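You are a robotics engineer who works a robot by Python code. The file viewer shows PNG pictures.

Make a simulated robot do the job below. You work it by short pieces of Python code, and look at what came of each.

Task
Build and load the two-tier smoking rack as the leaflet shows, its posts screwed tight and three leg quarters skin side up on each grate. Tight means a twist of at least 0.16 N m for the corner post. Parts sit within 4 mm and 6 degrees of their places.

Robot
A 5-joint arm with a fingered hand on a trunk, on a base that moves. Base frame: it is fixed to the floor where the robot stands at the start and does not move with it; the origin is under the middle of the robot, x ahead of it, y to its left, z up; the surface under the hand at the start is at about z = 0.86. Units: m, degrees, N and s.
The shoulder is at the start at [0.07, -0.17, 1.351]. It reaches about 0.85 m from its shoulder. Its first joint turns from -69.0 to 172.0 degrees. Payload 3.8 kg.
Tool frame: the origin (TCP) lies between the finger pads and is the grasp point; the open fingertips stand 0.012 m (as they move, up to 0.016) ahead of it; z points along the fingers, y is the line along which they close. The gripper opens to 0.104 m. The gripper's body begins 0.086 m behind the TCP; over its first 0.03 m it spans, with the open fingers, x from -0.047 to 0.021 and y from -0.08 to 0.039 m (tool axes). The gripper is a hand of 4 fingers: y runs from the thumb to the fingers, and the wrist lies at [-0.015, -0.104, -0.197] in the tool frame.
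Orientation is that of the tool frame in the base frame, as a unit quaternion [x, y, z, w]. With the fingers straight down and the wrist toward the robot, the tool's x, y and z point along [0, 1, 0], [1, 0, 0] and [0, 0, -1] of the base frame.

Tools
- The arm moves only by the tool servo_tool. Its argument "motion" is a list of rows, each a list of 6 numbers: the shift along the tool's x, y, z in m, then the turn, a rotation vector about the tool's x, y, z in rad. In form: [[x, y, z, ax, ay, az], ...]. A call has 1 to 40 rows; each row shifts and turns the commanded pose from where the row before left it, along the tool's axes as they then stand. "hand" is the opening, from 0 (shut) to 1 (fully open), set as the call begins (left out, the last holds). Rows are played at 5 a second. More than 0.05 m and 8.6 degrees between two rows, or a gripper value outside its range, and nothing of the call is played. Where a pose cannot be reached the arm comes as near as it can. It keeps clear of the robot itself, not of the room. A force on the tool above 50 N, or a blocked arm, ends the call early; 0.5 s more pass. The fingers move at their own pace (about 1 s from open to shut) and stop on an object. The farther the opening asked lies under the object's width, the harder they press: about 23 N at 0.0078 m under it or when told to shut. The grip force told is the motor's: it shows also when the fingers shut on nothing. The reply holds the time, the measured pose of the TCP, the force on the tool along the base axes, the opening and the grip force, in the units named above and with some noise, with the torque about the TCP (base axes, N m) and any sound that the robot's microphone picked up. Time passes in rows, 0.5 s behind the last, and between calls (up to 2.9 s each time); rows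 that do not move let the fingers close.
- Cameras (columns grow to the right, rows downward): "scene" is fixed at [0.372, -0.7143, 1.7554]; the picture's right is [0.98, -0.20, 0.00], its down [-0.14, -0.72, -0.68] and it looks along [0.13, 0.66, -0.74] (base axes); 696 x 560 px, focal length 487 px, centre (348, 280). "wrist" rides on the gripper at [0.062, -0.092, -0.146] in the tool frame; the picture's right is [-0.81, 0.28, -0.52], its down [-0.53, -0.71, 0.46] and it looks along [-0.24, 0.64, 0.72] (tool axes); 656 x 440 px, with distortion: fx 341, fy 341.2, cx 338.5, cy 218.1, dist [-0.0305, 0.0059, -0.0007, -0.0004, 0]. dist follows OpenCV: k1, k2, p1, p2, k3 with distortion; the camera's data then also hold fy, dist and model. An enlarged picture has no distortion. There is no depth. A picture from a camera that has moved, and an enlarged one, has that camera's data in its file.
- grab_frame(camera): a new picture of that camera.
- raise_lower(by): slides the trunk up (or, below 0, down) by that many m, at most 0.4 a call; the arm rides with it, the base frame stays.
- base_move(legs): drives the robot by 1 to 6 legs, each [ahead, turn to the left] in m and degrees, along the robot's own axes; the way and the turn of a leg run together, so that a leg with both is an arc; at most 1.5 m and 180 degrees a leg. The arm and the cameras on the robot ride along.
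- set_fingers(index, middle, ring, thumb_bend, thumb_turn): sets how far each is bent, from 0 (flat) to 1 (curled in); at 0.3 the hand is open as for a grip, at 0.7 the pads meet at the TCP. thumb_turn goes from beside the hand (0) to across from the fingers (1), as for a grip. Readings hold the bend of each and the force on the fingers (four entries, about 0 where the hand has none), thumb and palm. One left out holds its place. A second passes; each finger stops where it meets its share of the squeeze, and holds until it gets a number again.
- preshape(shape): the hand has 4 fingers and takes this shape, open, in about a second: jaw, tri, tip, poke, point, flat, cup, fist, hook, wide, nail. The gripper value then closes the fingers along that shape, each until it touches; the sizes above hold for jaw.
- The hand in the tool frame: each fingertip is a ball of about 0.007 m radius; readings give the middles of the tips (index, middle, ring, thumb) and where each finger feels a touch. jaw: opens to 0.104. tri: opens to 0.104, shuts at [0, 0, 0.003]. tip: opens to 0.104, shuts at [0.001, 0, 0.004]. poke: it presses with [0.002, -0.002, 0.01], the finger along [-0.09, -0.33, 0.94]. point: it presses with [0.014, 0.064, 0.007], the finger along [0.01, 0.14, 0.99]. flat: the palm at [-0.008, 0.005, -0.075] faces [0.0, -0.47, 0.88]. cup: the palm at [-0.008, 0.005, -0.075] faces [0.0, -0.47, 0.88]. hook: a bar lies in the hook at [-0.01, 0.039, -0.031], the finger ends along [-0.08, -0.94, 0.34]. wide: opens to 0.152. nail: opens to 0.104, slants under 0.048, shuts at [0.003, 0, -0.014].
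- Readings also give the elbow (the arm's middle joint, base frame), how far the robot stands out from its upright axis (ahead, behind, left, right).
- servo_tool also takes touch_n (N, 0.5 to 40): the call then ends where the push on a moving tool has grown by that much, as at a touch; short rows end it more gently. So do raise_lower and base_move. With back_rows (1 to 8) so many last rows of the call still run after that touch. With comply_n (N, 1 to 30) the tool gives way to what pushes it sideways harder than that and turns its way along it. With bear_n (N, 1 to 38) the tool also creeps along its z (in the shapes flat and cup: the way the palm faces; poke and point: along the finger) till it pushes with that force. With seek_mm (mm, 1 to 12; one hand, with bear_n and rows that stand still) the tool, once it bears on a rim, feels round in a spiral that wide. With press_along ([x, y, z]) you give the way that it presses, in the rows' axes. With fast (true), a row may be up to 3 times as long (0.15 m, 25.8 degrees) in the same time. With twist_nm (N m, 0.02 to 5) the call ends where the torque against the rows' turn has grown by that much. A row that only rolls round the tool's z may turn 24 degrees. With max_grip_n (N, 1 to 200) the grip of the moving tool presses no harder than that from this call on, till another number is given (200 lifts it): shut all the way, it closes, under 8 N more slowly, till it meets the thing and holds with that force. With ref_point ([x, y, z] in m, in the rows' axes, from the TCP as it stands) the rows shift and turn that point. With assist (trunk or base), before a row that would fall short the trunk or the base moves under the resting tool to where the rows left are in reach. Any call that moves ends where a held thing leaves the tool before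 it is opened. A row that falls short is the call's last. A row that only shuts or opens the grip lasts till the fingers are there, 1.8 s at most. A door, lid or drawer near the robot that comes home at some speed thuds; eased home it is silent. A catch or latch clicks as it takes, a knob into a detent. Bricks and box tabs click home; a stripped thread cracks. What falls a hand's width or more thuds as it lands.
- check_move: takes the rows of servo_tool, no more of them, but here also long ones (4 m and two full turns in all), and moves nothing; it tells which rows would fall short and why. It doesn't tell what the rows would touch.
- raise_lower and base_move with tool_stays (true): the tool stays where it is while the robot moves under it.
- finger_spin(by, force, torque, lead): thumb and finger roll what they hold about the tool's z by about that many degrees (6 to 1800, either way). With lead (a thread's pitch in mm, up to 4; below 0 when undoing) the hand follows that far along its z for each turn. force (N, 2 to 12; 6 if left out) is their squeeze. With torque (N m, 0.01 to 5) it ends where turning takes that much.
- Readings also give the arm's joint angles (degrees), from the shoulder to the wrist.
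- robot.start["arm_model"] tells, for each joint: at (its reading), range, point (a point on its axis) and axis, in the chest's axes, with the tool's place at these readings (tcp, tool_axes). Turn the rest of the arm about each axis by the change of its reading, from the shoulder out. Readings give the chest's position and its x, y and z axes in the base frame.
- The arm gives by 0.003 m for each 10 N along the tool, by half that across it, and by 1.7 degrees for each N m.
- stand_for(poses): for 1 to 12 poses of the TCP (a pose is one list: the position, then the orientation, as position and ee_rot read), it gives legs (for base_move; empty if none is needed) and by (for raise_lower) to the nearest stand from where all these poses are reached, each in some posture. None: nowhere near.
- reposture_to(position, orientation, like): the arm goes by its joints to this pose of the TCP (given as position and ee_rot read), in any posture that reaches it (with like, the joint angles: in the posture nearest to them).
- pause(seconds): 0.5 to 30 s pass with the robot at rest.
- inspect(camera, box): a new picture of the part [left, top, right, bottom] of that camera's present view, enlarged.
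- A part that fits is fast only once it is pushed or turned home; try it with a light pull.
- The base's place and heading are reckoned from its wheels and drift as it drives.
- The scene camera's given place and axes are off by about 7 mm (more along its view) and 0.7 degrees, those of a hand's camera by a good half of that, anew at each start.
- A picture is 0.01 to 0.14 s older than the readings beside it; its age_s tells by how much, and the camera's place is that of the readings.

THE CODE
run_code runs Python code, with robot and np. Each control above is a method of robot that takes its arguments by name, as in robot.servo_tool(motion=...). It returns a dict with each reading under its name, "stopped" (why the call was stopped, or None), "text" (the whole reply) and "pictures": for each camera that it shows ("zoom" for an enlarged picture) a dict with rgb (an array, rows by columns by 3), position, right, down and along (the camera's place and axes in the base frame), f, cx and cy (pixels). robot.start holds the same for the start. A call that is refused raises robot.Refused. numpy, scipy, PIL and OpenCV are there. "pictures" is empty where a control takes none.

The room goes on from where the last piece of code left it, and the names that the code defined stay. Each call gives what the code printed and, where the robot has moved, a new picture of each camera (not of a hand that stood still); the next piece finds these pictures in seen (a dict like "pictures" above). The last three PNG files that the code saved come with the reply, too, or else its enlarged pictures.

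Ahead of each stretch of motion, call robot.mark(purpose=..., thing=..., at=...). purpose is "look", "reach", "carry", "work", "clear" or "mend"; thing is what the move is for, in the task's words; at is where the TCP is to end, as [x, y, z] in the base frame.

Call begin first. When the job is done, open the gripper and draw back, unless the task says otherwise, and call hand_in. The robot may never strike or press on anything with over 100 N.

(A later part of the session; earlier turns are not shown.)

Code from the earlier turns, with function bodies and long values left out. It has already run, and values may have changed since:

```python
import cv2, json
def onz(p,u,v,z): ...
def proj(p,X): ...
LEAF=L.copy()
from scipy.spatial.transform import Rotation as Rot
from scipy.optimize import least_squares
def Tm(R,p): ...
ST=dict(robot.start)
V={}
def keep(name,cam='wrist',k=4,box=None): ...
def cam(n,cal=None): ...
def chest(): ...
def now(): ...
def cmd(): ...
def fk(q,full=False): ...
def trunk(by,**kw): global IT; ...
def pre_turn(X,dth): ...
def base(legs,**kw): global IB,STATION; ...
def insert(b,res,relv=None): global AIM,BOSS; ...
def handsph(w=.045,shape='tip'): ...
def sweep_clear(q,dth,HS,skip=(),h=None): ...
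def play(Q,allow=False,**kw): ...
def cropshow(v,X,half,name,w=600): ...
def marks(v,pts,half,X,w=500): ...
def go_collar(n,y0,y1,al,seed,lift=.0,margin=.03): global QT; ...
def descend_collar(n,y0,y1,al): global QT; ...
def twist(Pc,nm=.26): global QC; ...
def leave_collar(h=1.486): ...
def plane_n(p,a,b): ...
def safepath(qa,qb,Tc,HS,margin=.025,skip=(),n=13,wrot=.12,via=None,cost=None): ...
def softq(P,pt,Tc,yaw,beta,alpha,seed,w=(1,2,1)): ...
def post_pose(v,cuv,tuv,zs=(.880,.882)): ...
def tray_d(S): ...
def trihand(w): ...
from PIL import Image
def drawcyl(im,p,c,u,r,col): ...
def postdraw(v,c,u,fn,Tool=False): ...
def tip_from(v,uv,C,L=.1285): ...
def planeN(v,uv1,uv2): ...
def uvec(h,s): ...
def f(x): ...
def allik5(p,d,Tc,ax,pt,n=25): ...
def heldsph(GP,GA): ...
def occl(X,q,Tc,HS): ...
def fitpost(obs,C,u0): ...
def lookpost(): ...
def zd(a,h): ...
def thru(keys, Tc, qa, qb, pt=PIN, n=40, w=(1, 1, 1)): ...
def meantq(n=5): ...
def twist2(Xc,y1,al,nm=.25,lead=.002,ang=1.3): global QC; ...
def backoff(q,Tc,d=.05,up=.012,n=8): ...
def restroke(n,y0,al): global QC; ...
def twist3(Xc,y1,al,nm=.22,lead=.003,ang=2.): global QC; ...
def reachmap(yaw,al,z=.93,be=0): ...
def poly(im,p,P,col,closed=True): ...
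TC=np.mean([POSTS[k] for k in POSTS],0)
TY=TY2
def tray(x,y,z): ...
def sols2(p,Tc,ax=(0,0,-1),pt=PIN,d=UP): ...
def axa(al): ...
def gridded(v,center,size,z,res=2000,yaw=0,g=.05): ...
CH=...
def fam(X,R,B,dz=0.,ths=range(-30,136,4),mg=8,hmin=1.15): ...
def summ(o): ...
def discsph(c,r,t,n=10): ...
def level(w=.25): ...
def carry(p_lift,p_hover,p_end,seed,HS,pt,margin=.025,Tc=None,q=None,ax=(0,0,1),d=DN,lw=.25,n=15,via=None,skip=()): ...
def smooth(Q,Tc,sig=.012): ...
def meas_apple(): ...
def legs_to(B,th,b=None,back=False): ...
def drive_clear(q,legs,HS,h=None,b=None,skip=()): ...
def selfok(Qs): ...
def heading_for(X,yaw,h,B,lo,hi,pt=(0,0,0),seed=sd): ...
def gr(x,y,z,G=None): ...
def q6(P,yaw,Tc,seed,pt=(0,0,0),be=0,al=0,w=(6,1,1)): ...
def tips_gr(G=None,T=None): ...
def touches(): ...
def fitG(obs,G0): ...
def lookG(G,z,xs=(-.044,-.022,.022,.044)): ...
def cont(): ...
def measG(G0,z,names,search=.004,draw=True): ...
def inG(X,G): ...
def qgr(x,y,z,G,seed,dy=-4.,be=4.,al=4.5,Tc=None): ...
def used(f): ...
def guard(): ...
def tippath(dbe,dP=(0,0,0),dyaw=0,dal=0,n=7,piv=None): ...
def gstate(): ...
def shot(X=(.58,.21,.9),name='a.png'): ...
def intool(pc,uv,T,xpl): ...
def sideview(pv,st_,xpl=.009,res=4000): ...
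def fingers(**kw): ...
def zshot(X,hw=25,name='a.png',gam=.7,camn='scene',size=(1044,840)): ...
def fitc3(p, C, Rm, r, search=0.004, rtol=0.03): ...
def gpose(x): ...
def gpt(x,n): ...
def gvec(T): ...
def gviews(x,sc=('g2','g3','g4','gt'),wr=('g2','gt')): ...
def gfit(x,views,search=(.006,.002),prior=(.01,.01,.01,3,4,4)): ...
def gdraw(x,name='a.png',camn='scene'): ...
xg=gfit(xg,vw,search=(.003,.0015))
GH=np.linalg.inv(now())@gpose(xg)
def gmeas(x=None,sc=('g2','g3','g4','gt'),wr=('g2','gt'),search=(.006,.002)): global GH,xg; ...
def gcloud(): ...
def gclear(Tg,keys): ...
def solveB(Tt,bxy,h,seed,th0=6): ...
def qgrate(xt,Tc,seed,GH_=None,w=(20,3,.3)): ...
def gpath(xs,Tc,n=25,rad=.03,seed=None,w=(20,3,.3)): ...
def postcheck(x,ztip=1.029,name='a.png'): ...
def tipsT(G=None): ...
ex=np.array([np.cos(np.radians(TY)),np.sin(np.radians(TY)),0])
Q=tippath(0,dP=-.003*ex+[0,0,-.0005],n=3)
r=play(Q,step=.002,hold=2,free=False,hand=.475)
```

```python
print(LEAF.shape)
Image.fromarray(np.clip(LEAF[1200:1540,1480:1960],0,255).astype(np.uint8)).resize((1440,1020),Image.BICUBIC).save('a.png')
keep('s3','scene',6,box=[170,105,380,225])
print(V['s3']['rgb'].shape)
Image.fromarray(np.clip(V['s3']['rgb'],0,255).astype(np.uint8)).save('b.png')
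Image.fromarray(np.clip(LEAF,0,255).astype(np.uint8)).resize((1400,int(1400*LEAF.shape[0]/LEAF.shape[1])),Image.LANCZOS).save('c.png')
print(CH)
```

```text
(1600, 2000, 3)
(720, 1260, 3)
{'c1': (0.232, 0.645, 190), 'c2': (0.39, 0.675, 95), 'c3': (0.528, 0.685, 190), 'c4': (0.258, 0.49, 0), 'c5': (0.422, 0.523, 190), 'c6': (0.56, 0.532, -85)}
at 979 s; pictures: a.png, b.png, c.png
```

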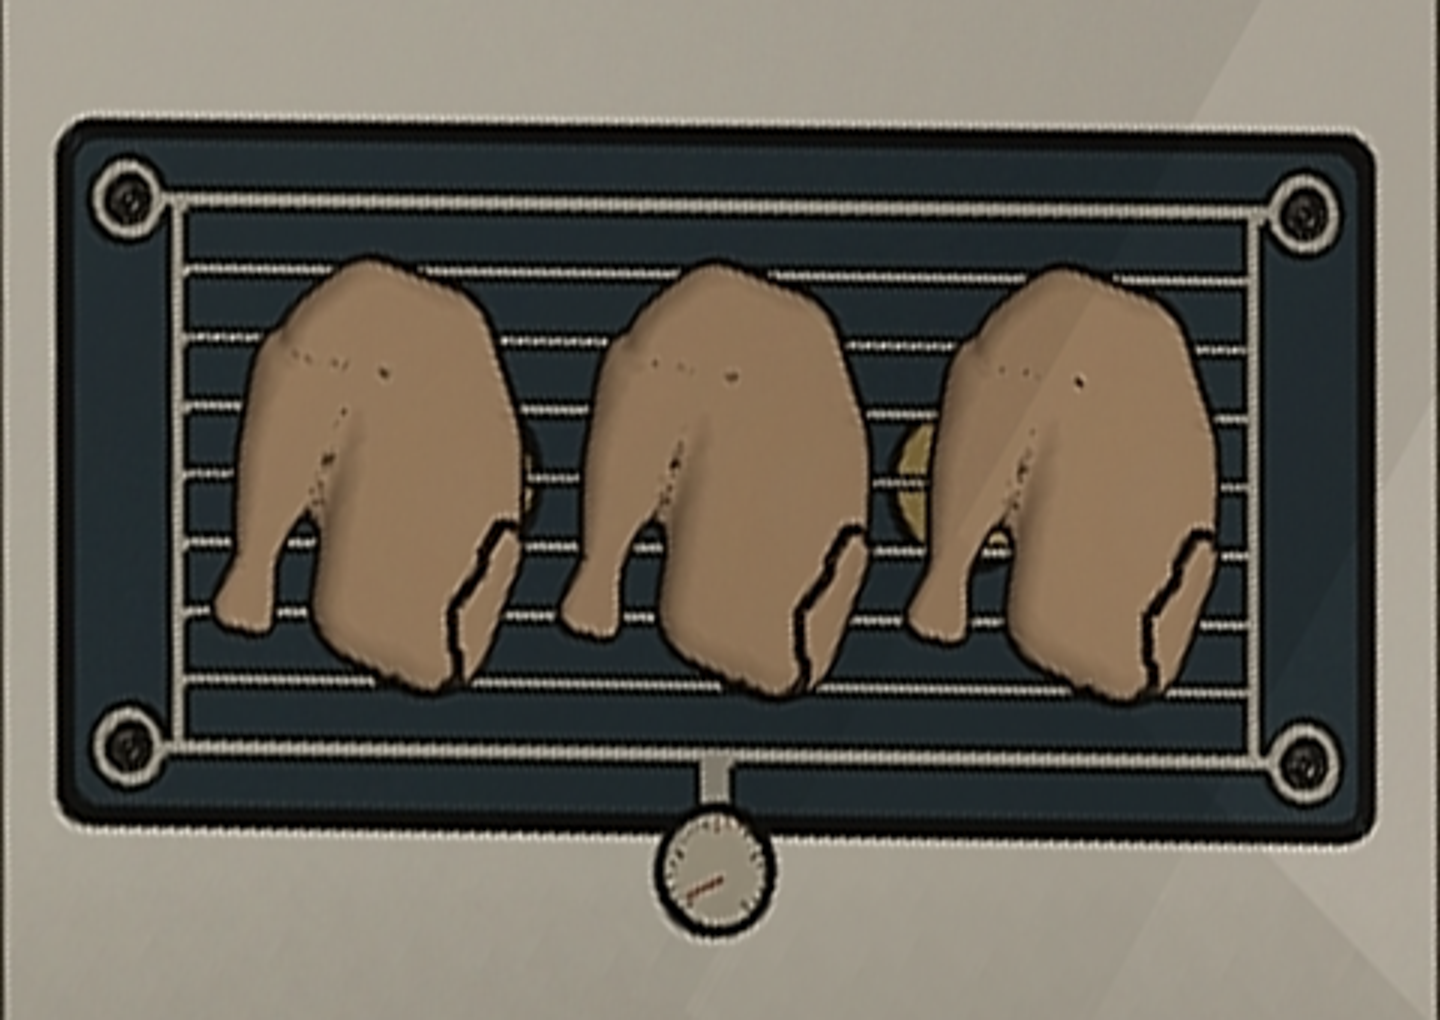

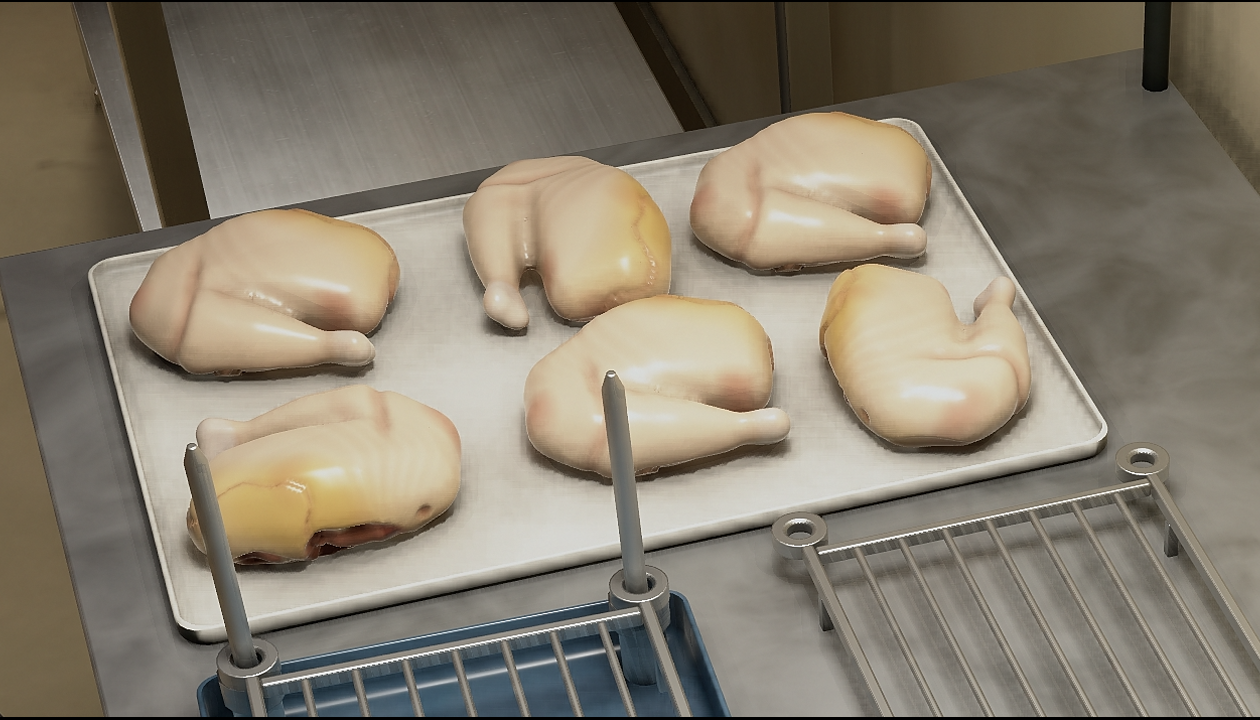

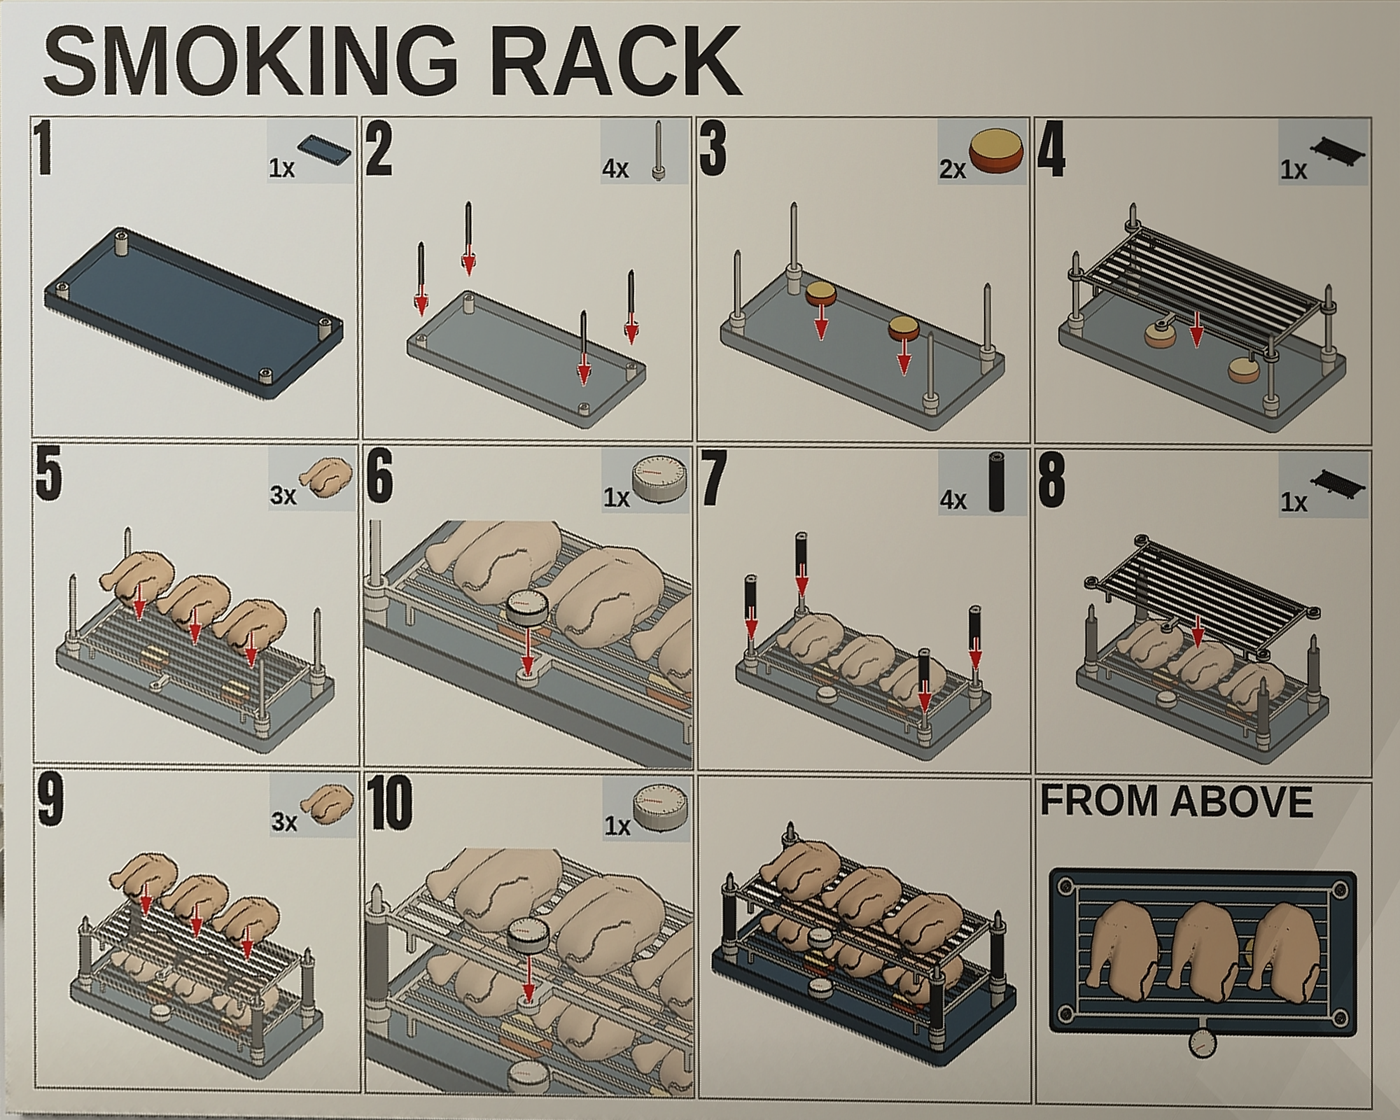

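```python
from scipy import ndimage as ndi
LT=cv2.resize(np.clip(LEAF[1200:1540,1480:1960],0,255).astype(np.uint8),(1440,1020),interpolation=cv2.INTER_CUBIC)
RS=4000
def t2p(x,y): return ((.26-y)*RS,(.13-x)*RS)
src=np.float32([[127,199],[1302,214],[1305,762],[127,746]]); dst=np.float32([t2p(.0878,.21),t2p(.0878,-.21),t2p(-.0878,-.21),t2p(-.0878,.21)])
LR=cv2.warpPerspective(LT,cv2.getPerspectiveTransform(src,dst),(int(.52*RS),int(.30*RS)),flags=cv2.INTER_CUBIC)
f_=LR.astype(float); m_=((f_[...,0]-f_[...,2])>28)&(f_[...,0]>80)&((f_[...,0]-f_[...,1])>17)
m_=ndi.binary_fill_holes(ndi.binary_closing(ndi.binary_opening(m_,iterations=2),structure=ndi.generate_binary_structure(2,2),iterations=9))
lab,nl=ndi.label(m_); OUT=[]; vis=LR.copy()
for i in range(1,nl+1):
    mm=lab==i
    if mm.sum()<5e4: continue
    mm=ndi.distance_transform_edt(~mm)<=4.5
    c=max(cv2.findContours(mm.astype(np.uint8),cv2.RETR_EXTERNAL,cv2.CHAIN_APPROX_NONE)[0],key=len)[:,0]
    P=np.c_[.13-c[:,1]/RS,.26-c[:,0]/RS]; ii,jj=np.nonzero(mm); print(P.min(0),P.max(0),(P.min(0)+P.max(0))/2,'centroid',.13-ii.mean()/RS,.26-jj.mean()/RS); OUT.append(P); cv2.polylines(vis,[c],True,(0,255,0),1)
Image.fromarray(vis).resize((1400,808)).save('a.png')
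ims=[]
for k_ in ['w19','w11','w13','w16','w17','w18','w15']:
    im=np.clip(V[k_]['rgb'],0,255).astype(np.uint8); im=cv2.resize(im,(int(im.shape[1]*380/im.shape[0]),380),interpolation=cv2.INTER_AREA); cv2.putText(im,k_,(5,20),0,.7,(0,255,0),2); ims.append(im)
r1=np.hstack(ims[:4]); r2=np.hstack(ims[4:]); Wm=max(r1.shape[1],r2.shape[1])
Image.fromarray(np.vstack([np.pad(r_,((0,0),(0,Wm-r_.shape[1]),(0,0))) for r_ in(r1,r2)])).resize((1400,int(760*1400/Wm))).save('b.png')
```

```text
[-0.0683  0.0685] [0.0693 0.1788] [0.0005 0.1236] centroid 0.0007650295300765109 0.11825007411584162
[-0.0683 -0.0552] [0.069 0.055] [ 0.0004 -0.0001] centroid 0.0007871830928507517 -0.005631984476353491
[-0.0685 -0.1795] [ 0.069  -0.0665] [ 0.0003 -0.123 ] centroid 0.0005918324652036677 -0.12872031708080722
at 979 s; pictures: a.png, b.png
```

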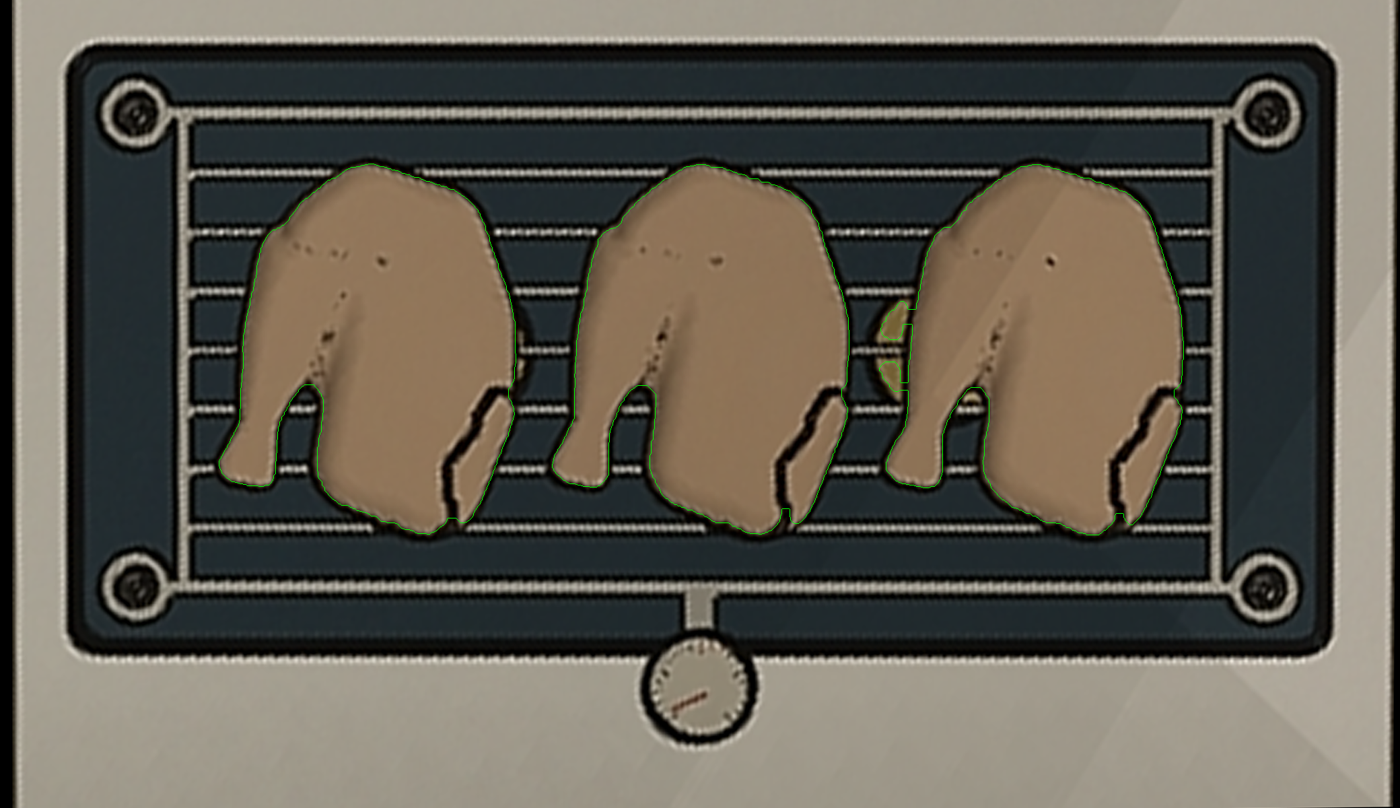

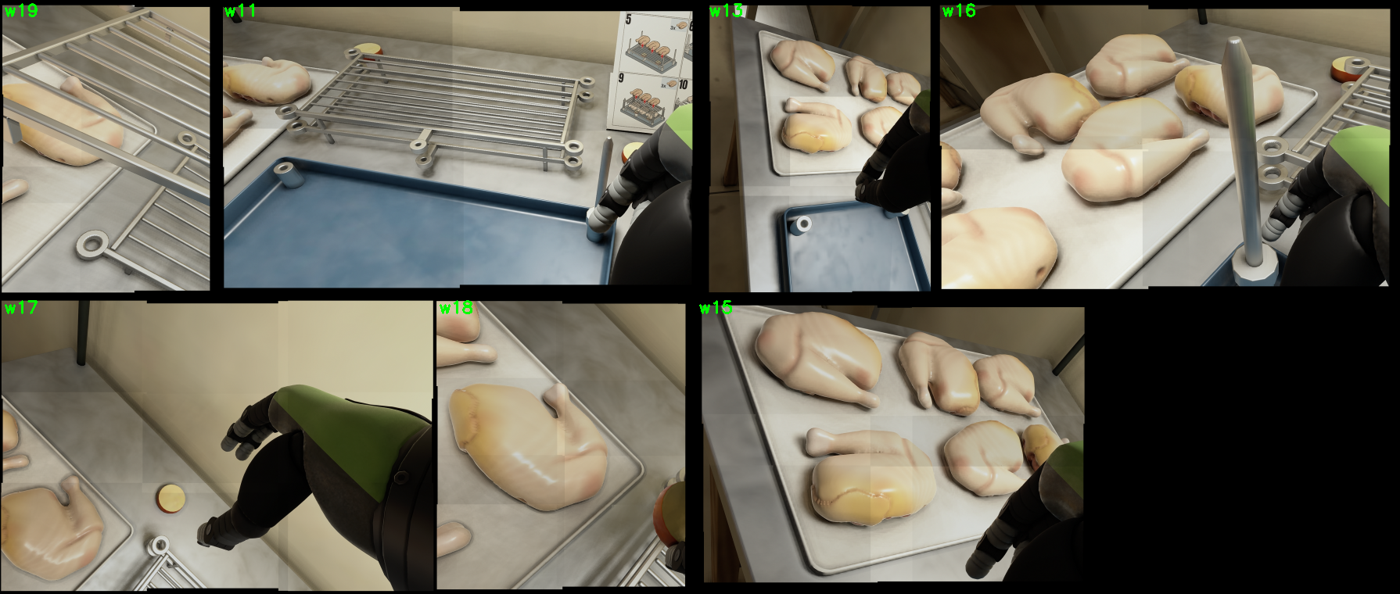

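```python
COUT=OUT[1][::8]-np.array([.0004,0]); 
from matplotlib.path import Path as _P
```

```text
Traceback (most recent call last):
  File "code252", line 2, in <module>
    from matplotlib.path import Path as _P
ModuleNotFoundError: No module named 'matplotlib'
at 979 s; pictures: none, as the robot has not moved
```

```python
COUT=OUT[1][::8]-np.array([.0004,0])
def skin(p,sig=1.0):
    f=ndi.gaussian_filter(p['rgb'].astype(np.float32),(sig,sig,0)); return (f[...,0]-f[...,1])/(f[...,0]+f[...,1]+10)
ims=[]
for k_ in ['s3','w15','w16','w13']:
    s_=skin(V[k_]); im=cv2.applyColorMap(np.clip(s_/.12*255,0,255).astype(np.uint8),cv2.COLORMAP_JET)[...,::-1]; ims.append(cv2.resize(im,(700,480),interpolation=cv2.INTER_AREA))
Image.fromarray(np.vstack([np.hstack(ims[:2]),np.hstack(ims[2:])])).save('a.png')
```

```text
at 979 s; pictures: a.png
```

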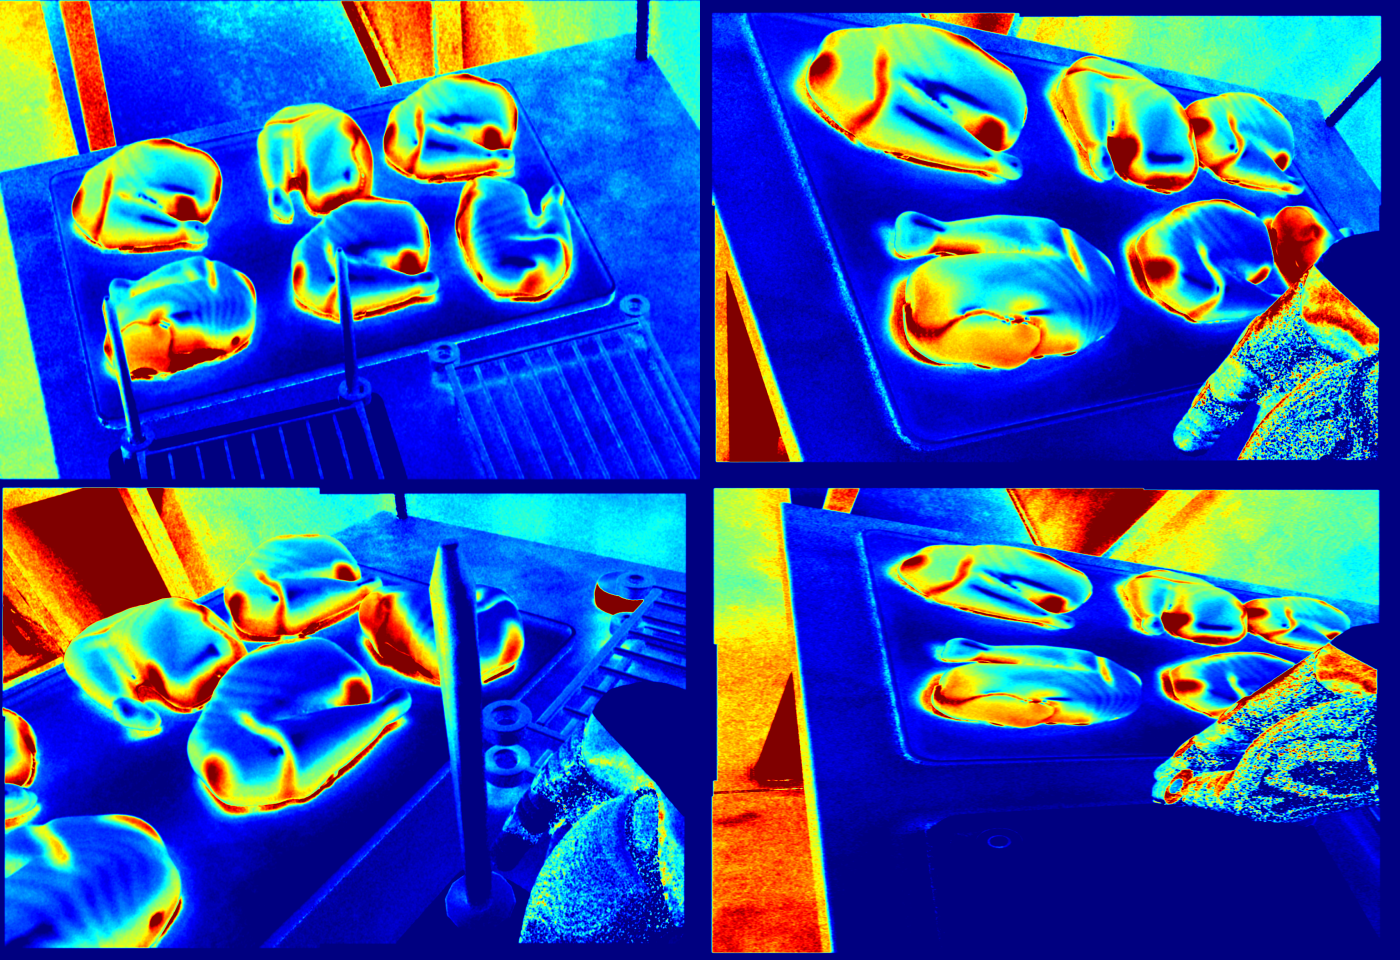

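```python
ZS=.864  # sheet floor
# inflate the outline
res_=2000; mk_=np.zeros((400,400),np.uint8); cv2.fillPoly(mk_,[np.round((COUT+.1)*res_).astype(np.int32)],1); dt_=ndi.distance_transform_edt(mk_)/res_
rad_=np.minimum(dt_,.021); cov=np.zeros_like(mk_,bool); SP=[]; yy_,xx_=np.mgrid[:400,:400]
cand=[(i,j) for i in range(0,400,2) for j in range(0,400,2) if dt_[i,j]>.005]
for it in range(46):
    best=None
    un=(mk_>0)&~cov; 
    for r0 in (.021,.017,.014,.011,.008,.006):
        k=(np.hypot(*np.mgrid[-42:43,-42:43])<=r0*res_).astype(np.float32); g=cv2.filter2D(un.astype(np.float32),-1,k)*(dt_>=r0-.0003)
        i,j=np.unravel_index(g.argmax(),g.shape)
        if best is None or g[i,j]>best[0]: best=(g[i,j],i,j)
    _,i,j=best; r_=rad_[i,j]; SP.append([j/res_-.1,i/res_-.1,.024,r_]); cov|=np.hypot(yy_-i,xx_-j)<=r_*res_+.5
for x in(-.03,-.01,.01,.03):
    for y in(-.03,-.012): SP.append([x,y,.027,.019])
for x,y in((.03,.01),(.015,.02),(0,.03)): SP.append([x,y,.029,.015])
SP0=np.array(SP); SP=SP0.copy(); print(len(SP))
def cT(x):  # x,y,yaw[,z,pitch,roll]
    x=list(x)+[ZS,0,0][len(x)-3:]; return Tm(Rot.from_euler('ZYX',[x[2],x[4],x[5]],degrees=True).as_matrix(),[x[0],x[1],x[3]])
p3=cam('s3'); CP={}
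for n,(kn,ke) in dict(c1=((352,348),(135,315)),c2=((507,305),(520,165)),c3=((908,240),(695,210)),c4=((215,435),(458,455)),c5=((768,425),(528,400)),c6=((997,297),(960,435))).items():
    A_=onz(p3,*kn,ZS+.028)[:2]; B_=onz(p3,*ke,ZS+.022)[:2]; a_=np.array([-.041,.045]); b2=np.array([.066,0])
    yaw=np.degrees(np.arctan2(*(B_-A_)[::-1])-np.arctan2(*(b2-a_)[::-1])); Rz=Rot.from_euler('z',yaw,degrees=True).as_matrix()[:2,:2]
    CP[n]=np.r_[(A_+B_)/2-Rz@(a_+b2)/2,yaw]; print(n,CP[n],np.linalg.norm(A_-B_),np.linalg.norm(a_-b2))
def csil(p,T,S=None,scale=1):
    S=SP if S is None else S; C=S[:,:3]@T[:3,:3].T+T[:3,3]; H_,W_=p['rgb'].shape[:2]; m=np.zeros((H_,W_),np.uint8); o=np.array(p['position']); th=np.linspace(0,6.283,20,endpoint=False)
    for c,r in zip(C,S[:,3]):
        d=c-o; L=np.linalg.norm(d); d/=L
        if d@p['along']<.3: continue
        e1=np.cross(d,[0,0.01,1]); e1/=np.linalg.norm(e1); e2=np.cross(d,e1); rr=r*L/np.sqrt(L*L-r*r)*1.006
        cv2.fillConvexPoly(m,np.round(proj(p,c+rr*(np.outer(np.cos(th),e1)+np.outer(np.sin(th),e2)))*16).astype(np.int32),1,cv2.LINE_8,4)
    return m
def cdraw(vn,Ts,im=None,col=(0,255,0)):
    p=cam(vn); im=np.clip(p['rgb'],0,255).astype(np.uint8).copy() if im is None else im
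    for T in Ts: cv2.drawContours(im,cv2.findContours(csil(p,T),cv2.RETR_EXTERNAL,cv2.CHAIN_APPROX_NONE)[0],-1,col,1)
    return im
Image.fromarray(cdraw('s3',[cT(x) for x in CP.values()])).save('a.png')
Image.fromarray(cdraw('w15',[cT(x) for x in CP.values()])).resize((1300,961)).save('b.png')
Image.fromarray(cdraw('w16',[cT(x) for x in CP.values()])).resize((1400,900)).save('c.png')
```

```text
57
c1 [  0.2347   0.6363 174.6695] 0.12473131404827095 0.1160775602776006
c2 [  0.3886   0.6767 106.3194] 0.14529081117537107 0.1160775602776006
c3 [  0.5305   0.684  174.2145] 0.12296009273132573 0.1160775602776006
c4 [0.2555 0.4842 8.5806] 0.1196223921075725 0.1160775602776006
c5 [  0.4302   0.5302 179.0193] 0.12602988169016804 0.1160775602776006
c6 [  0.5647   0.5301 -86.9372] 0.11344989049853597 0.1160775602776006
at 979 s; pictures: a.png, b.png, c.png
```

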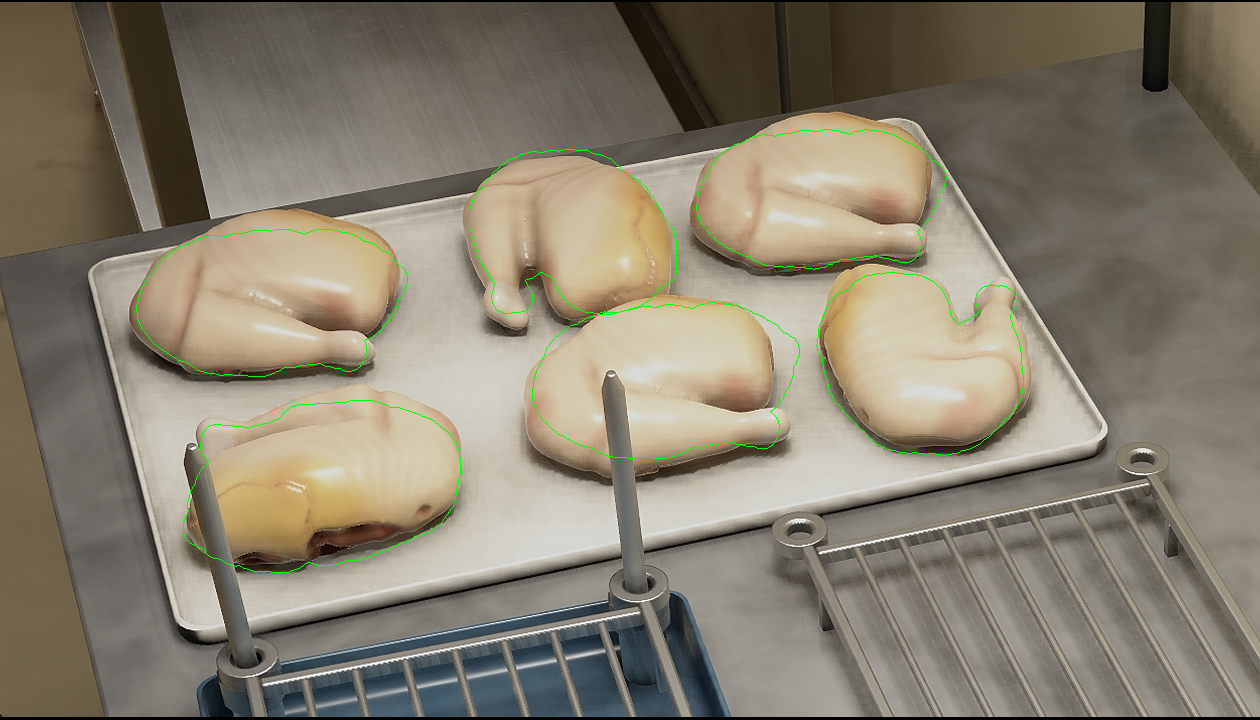

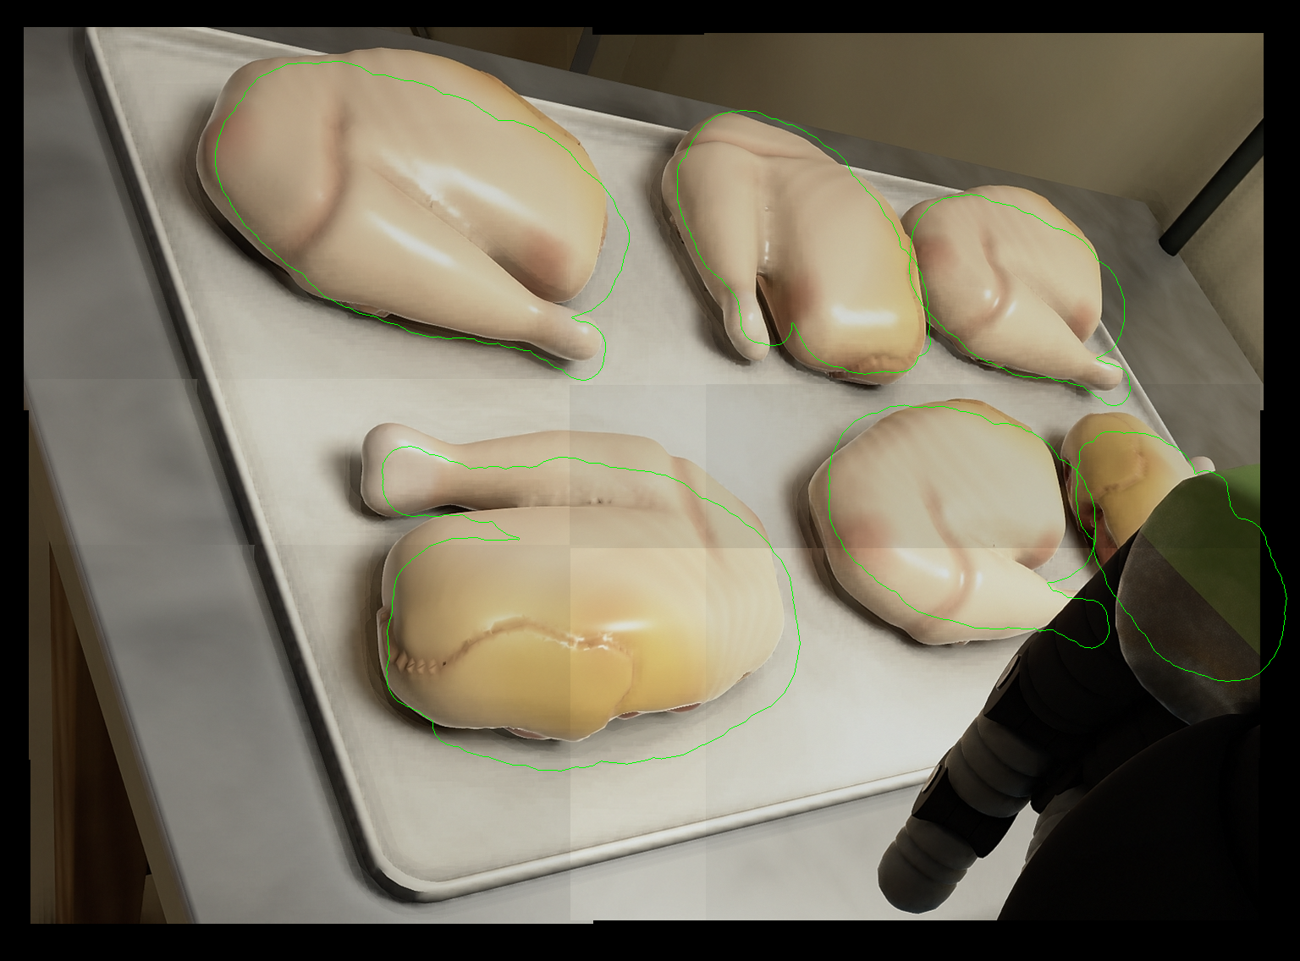

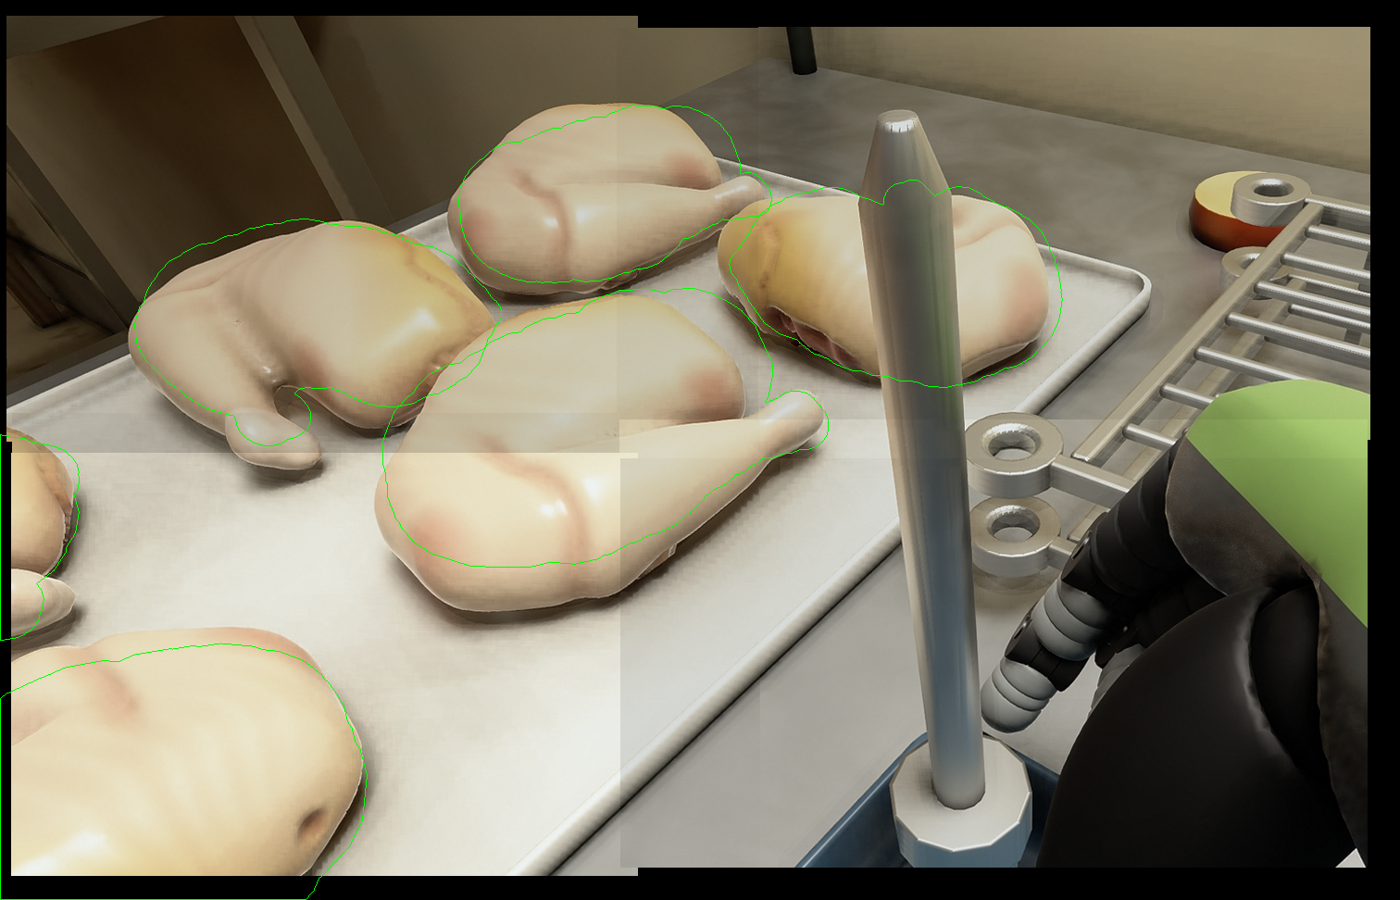

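```python
TR={('s3','c1'):[(130,315),(136,285),(155,262),(190,240),(215,222),(250,211),(295,208),(340,218),(375,232),(396,258),(398,290),(385,318),(368,333),(375,355),(362,366),(320,364),(270,370),(230,374),(190,372),(155,355),(135,335)],
('s3','c2'):[(464,215),(470,195),(485,176),(510,161),(545,156),(585,158),(620,170),(650,195),(666,225),(671,260),(668,290),(580,321),(555,312),(545,290),(528,318),(518,329),(498,322),(485,305),(484,287),(470,260),(464,235)],
('s3','c3'):[(691,215),(697,180),(715,157),(745,140),(770,123),(810,113),(850,113),(890,122),(918,140),(931,170),(926,205),(925,235),(922,255),(880,258),(840,264),(800,268),(760,269),(725,258),(700,240)],
('s3','c4'):[(197,430),(208,418),(240,421),(275,404),(320,391),(350,385),(375,388),(410,396),(440,412),(458,438),(461,470),(455,500),(430,525),(395,538),(350,550),(300,561),(250,564),(190,520)],
('s3','c5'):[(525,410),(529,375),(548,355),(580,332),(610,310),(655,296),(700,298),(745,310),(770,335),(774,370),(768,405),(785,412),(790,428),(780,441),(740,447),(700,460),(660,471),(590,474),(555,460),(532,440)],
('s3','c6'):[(820,335),(826,300),(842,274),(865,264),(900,268),(935,280),(948,305),(958,322),(975,318),(975,298),(998,277),(1014,288),(1013,310),(1027,340),(1030,385),(1020,410),(995,432),(955,445),(910,445),(875,430),(845,395),(828,365)],
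('w15','c1'):[(198,165),(205,125),(228,80),(260,58),(330,55),(380,48),(440,54),(490,75),(545,112),(590,160),(607,215),(598,265),(570,298),(590,320),(602,345),(585,360),(530,343),(450,330),(380,315),(320,298),(270,262),(220,215)],
('w15','c2'):[(663,190),(672,155),(690,128),(720,112),(760,120),(820,152),(860,180),(900,225),(922,290),(925,345),(905,376),(875,383),(830,372),(790,342),(768,340),(760,360),(740,353),(725,320),(720,295),(690,255),(668,215)],
('w15','c3'):[(905,215),(925,198),(960,190),(1000,185),(1040,198),(1080,228),(1100,265),(1100,315),(1085,345),(1120,368),(1115,388),(1080,382),(1020,372),(970,358),(935,335)],
('w15','c4'):[(362,470),(365,435),(388,423),(420,432),(460,444),(520,436),(590,430),(650,437),(690,460),(740,492),(772,535),(783,590),(775,645),(740,682),(690,708),(620,718),(580,740),(530,738),(450,725),(405,705),(382,660),(380,600),(385,560),(410,528),(385,515),(366,500)],
('w15','c5'):[(808,500),(820,470),(850,440),(900,410),(960,400),(1010,415),(1050,450),(1065,505),(1058,560),(1040,632),(985,640),(935,644),(890,622),(850,595),(820,555)],
('w16','c2'):[(129,345),(140,305),(170,278),(230,250),(290,235),(330,221),(380,228),(430,252),(470,290),(493,320),(405,422),(370,429),(330,418),(305,402),(318,450),(305,469),(260,466),(230,450),(222,432),(185,408),(145,375)],
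('w16','c3'):[(448,220),(460,180),(495,145),(530,115),(580,104),(640,105),(690,125),(715,160),(722,184),(750,176),(765,192),(700,237),(640,268),(590,290),(530,295),(485,285),(458,260)],
('w16','c5'):[(376,505),(385,470),(410,425),(445,365),(490,330),(560,308),(620,294),(670,305),(720,345),(742,385),(745,416),(790,393),(815,395),(825,420),(800,450),(770,465),(730,502),(675,552),(610,595),(540,608),(470,610),(425,585),(390,545)],
('w16','c6'):[(718,258),(725,225),(755,200),(810,195),(970,196),(1010,205),(1035,240),(1047,290),(1040,335),(1000,365),(960,380),(870,378),(820,362),(770,335),(735,305)],
('w16','c4'):[(20,648),(100,640),(160,630),(235,627),(285,642),(330,685),(358,735),(362,780),(340,825),(305,870)]}
SCL={'s3':1,'w15':1536/1300,'w16':1512/1400}
def rays(p,uv):
    uv=np.atleast_2d(uv); d=np.array(p['along'])+np.outer((uv[:,0]-p['cx'])/p['f'],p['right'])+np.outer((uv[:,1]-p['cy'])/p.get('fy',p['f']),p['down']); return d/np.linalg.norm(d,axis=1)[:,None]
def rres(o,D,S,k=.0012):
    C=S[:,:3]-o; a=D@C.T; d=np.sqrt(np.maximum((C*C).sum(1)-a*a,1e-10))-S[:,3]; m=d.min(1); return m-k*np.log(np.exp(-(d-m[:,None])/k).sum(1))*.35
def cres(p,D,T,S=None):
    Ti=np.linalg.inv(T); return rres(Ti[:3,:3]@np.array(p['position'])+Ti[:3,3],D@Ti[:3,:3].T,SP if S is None else S)
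CN=list(CP); DAT=[(cam(v),rays(cam(v),np.array(uv)*SCL[v]),n) for (v,n),uv in TR.items()]
dS=np.linalg.norm(SP0[:,None,:3]-SP0[None,:,:3],axis=2); NB=[(i,j) for i in range(len(SP0)) for j in np.argsort(dS[i])[1:5] if not(SP0[i,1]>.024 and SP0[j,1]<.02 and SP0[i,0]<-.005)]; NB=np.array(NB)
def fitall(DAT,wl=.5,ws=.35,nf=12):
    global SP,CP
    def f(x):
        S=x[:SP0.size].reshape(-1,4); Pz=x[SP0.size:].reshape(-1,3)*[1,1,1000]; Ts={n:cT(P) for n,P in zip(CN,Pz)}; d=S-SP0
        top=np.sqrt(((COUT[:,None,:]-S[None,:,:2])**2).sum(2))-S[:,3]
        return np.concatenate([cres(p,D,Ts[n],S) for p,D,n in DAT]+[wl*top.min(1),ws*(d[NB[:,0]]-d[NB[:,1]]).ravel()*.5,.05*d.ravel(),2*np.minimum(0,S[:,2]-S[:,3]+.001)])*1e3
    s=least_squares(f,np.r_[SP.ravel(),(np.array([CP[n] for n in CN])/[1,1,1000]).ravel()],x_scale=.002,loss='soft_l1',f_scale=1.5,max_nfev=nf)
    SP=s.x[:SP0.size].reshape(-1,4); CP={n:P for n,P in zip(CN,s.x[SP0.size:].reshape(-1,3)*[1,1,1000])}
    print([(n,round(float(np.sqrt((cres(p,D,cT(CP[n]))**2).mean())*1e3),1)) for p,D,n in DAT]); print({n:x.round(4).tolist() for n,x in CP.items()})
import time; t_=time.time(); fitall(DAT,nf=20); print(time.time()-t_)
def ctop():
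    im=np.zeros((600,1200,3),np.uint8)
    for s in SP[np.argsort(SP[:,2]+SP[:,3])]:
        g=int(np.clip((s[2]+s[3]-.02)*6000,40,255)); cv2.circle(im,(int(300-s[1]*4000),int(300-s[0]*4000)),int(s[3]*4000),(g,g,g),-1)
    for s in SP[np.argsort(SP[:,0])[::-1]]:
        g=int(np.clip(150-s[0]*1500,40,255)); cv2.circle(im,(int(900-s[1]*4000),int(450-s[2]*4000)),int(s[3]*4000),(g,g,g),-1)
    cv2.line(im,(600,450),(1200,450),(0,255,0)); cv2.polylines(im,[np.round(np.c_[300-COUT[:,1]*4000,300-COUT[:,0]*4000]).astype(np.int32)],True,(255,0,0),1); return im
Image.fromarray(cdraw('s3',[cT(x) for x in CP.values()])).save('a.png')
Image.fromarray(cdraw('w15',[cT(x) for x in CP.values()])).resize((1300,961)).save('b.png')
Image.fromarray(ctop()).save('c.png')
```

```text
[('c1', 1.1), ('c2', 0.6), ('c3', 0.9), ('c4', 0.9), ('c5', 0.7), ('c6', 1.0), ('c1', 0.7), ('c2', 1.0), ('c3', 0.4), ('c4', 1.0), ('c5', 0.7), ('c2', 1.2), ('c3', 0.7), ('c5', 0.9), ('c6', 1.3), ('c4', 1.0)]
{'c1': [0.2319, 0.6458, 180.5586], 'c2': [0.3854, 0.6776, 104.5885], 'c3': [0.5274, 0.6919, 183.8563], 'c4': [0.2557, 0.4977, 12.1392], 'c5': [0.4247, 0.5273, 194.7562], 'c6': [0.5683, 0.5415, -84.8047]}
14.314441680908203
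at 979 s; pictures: a.png, b.png, c.png
```

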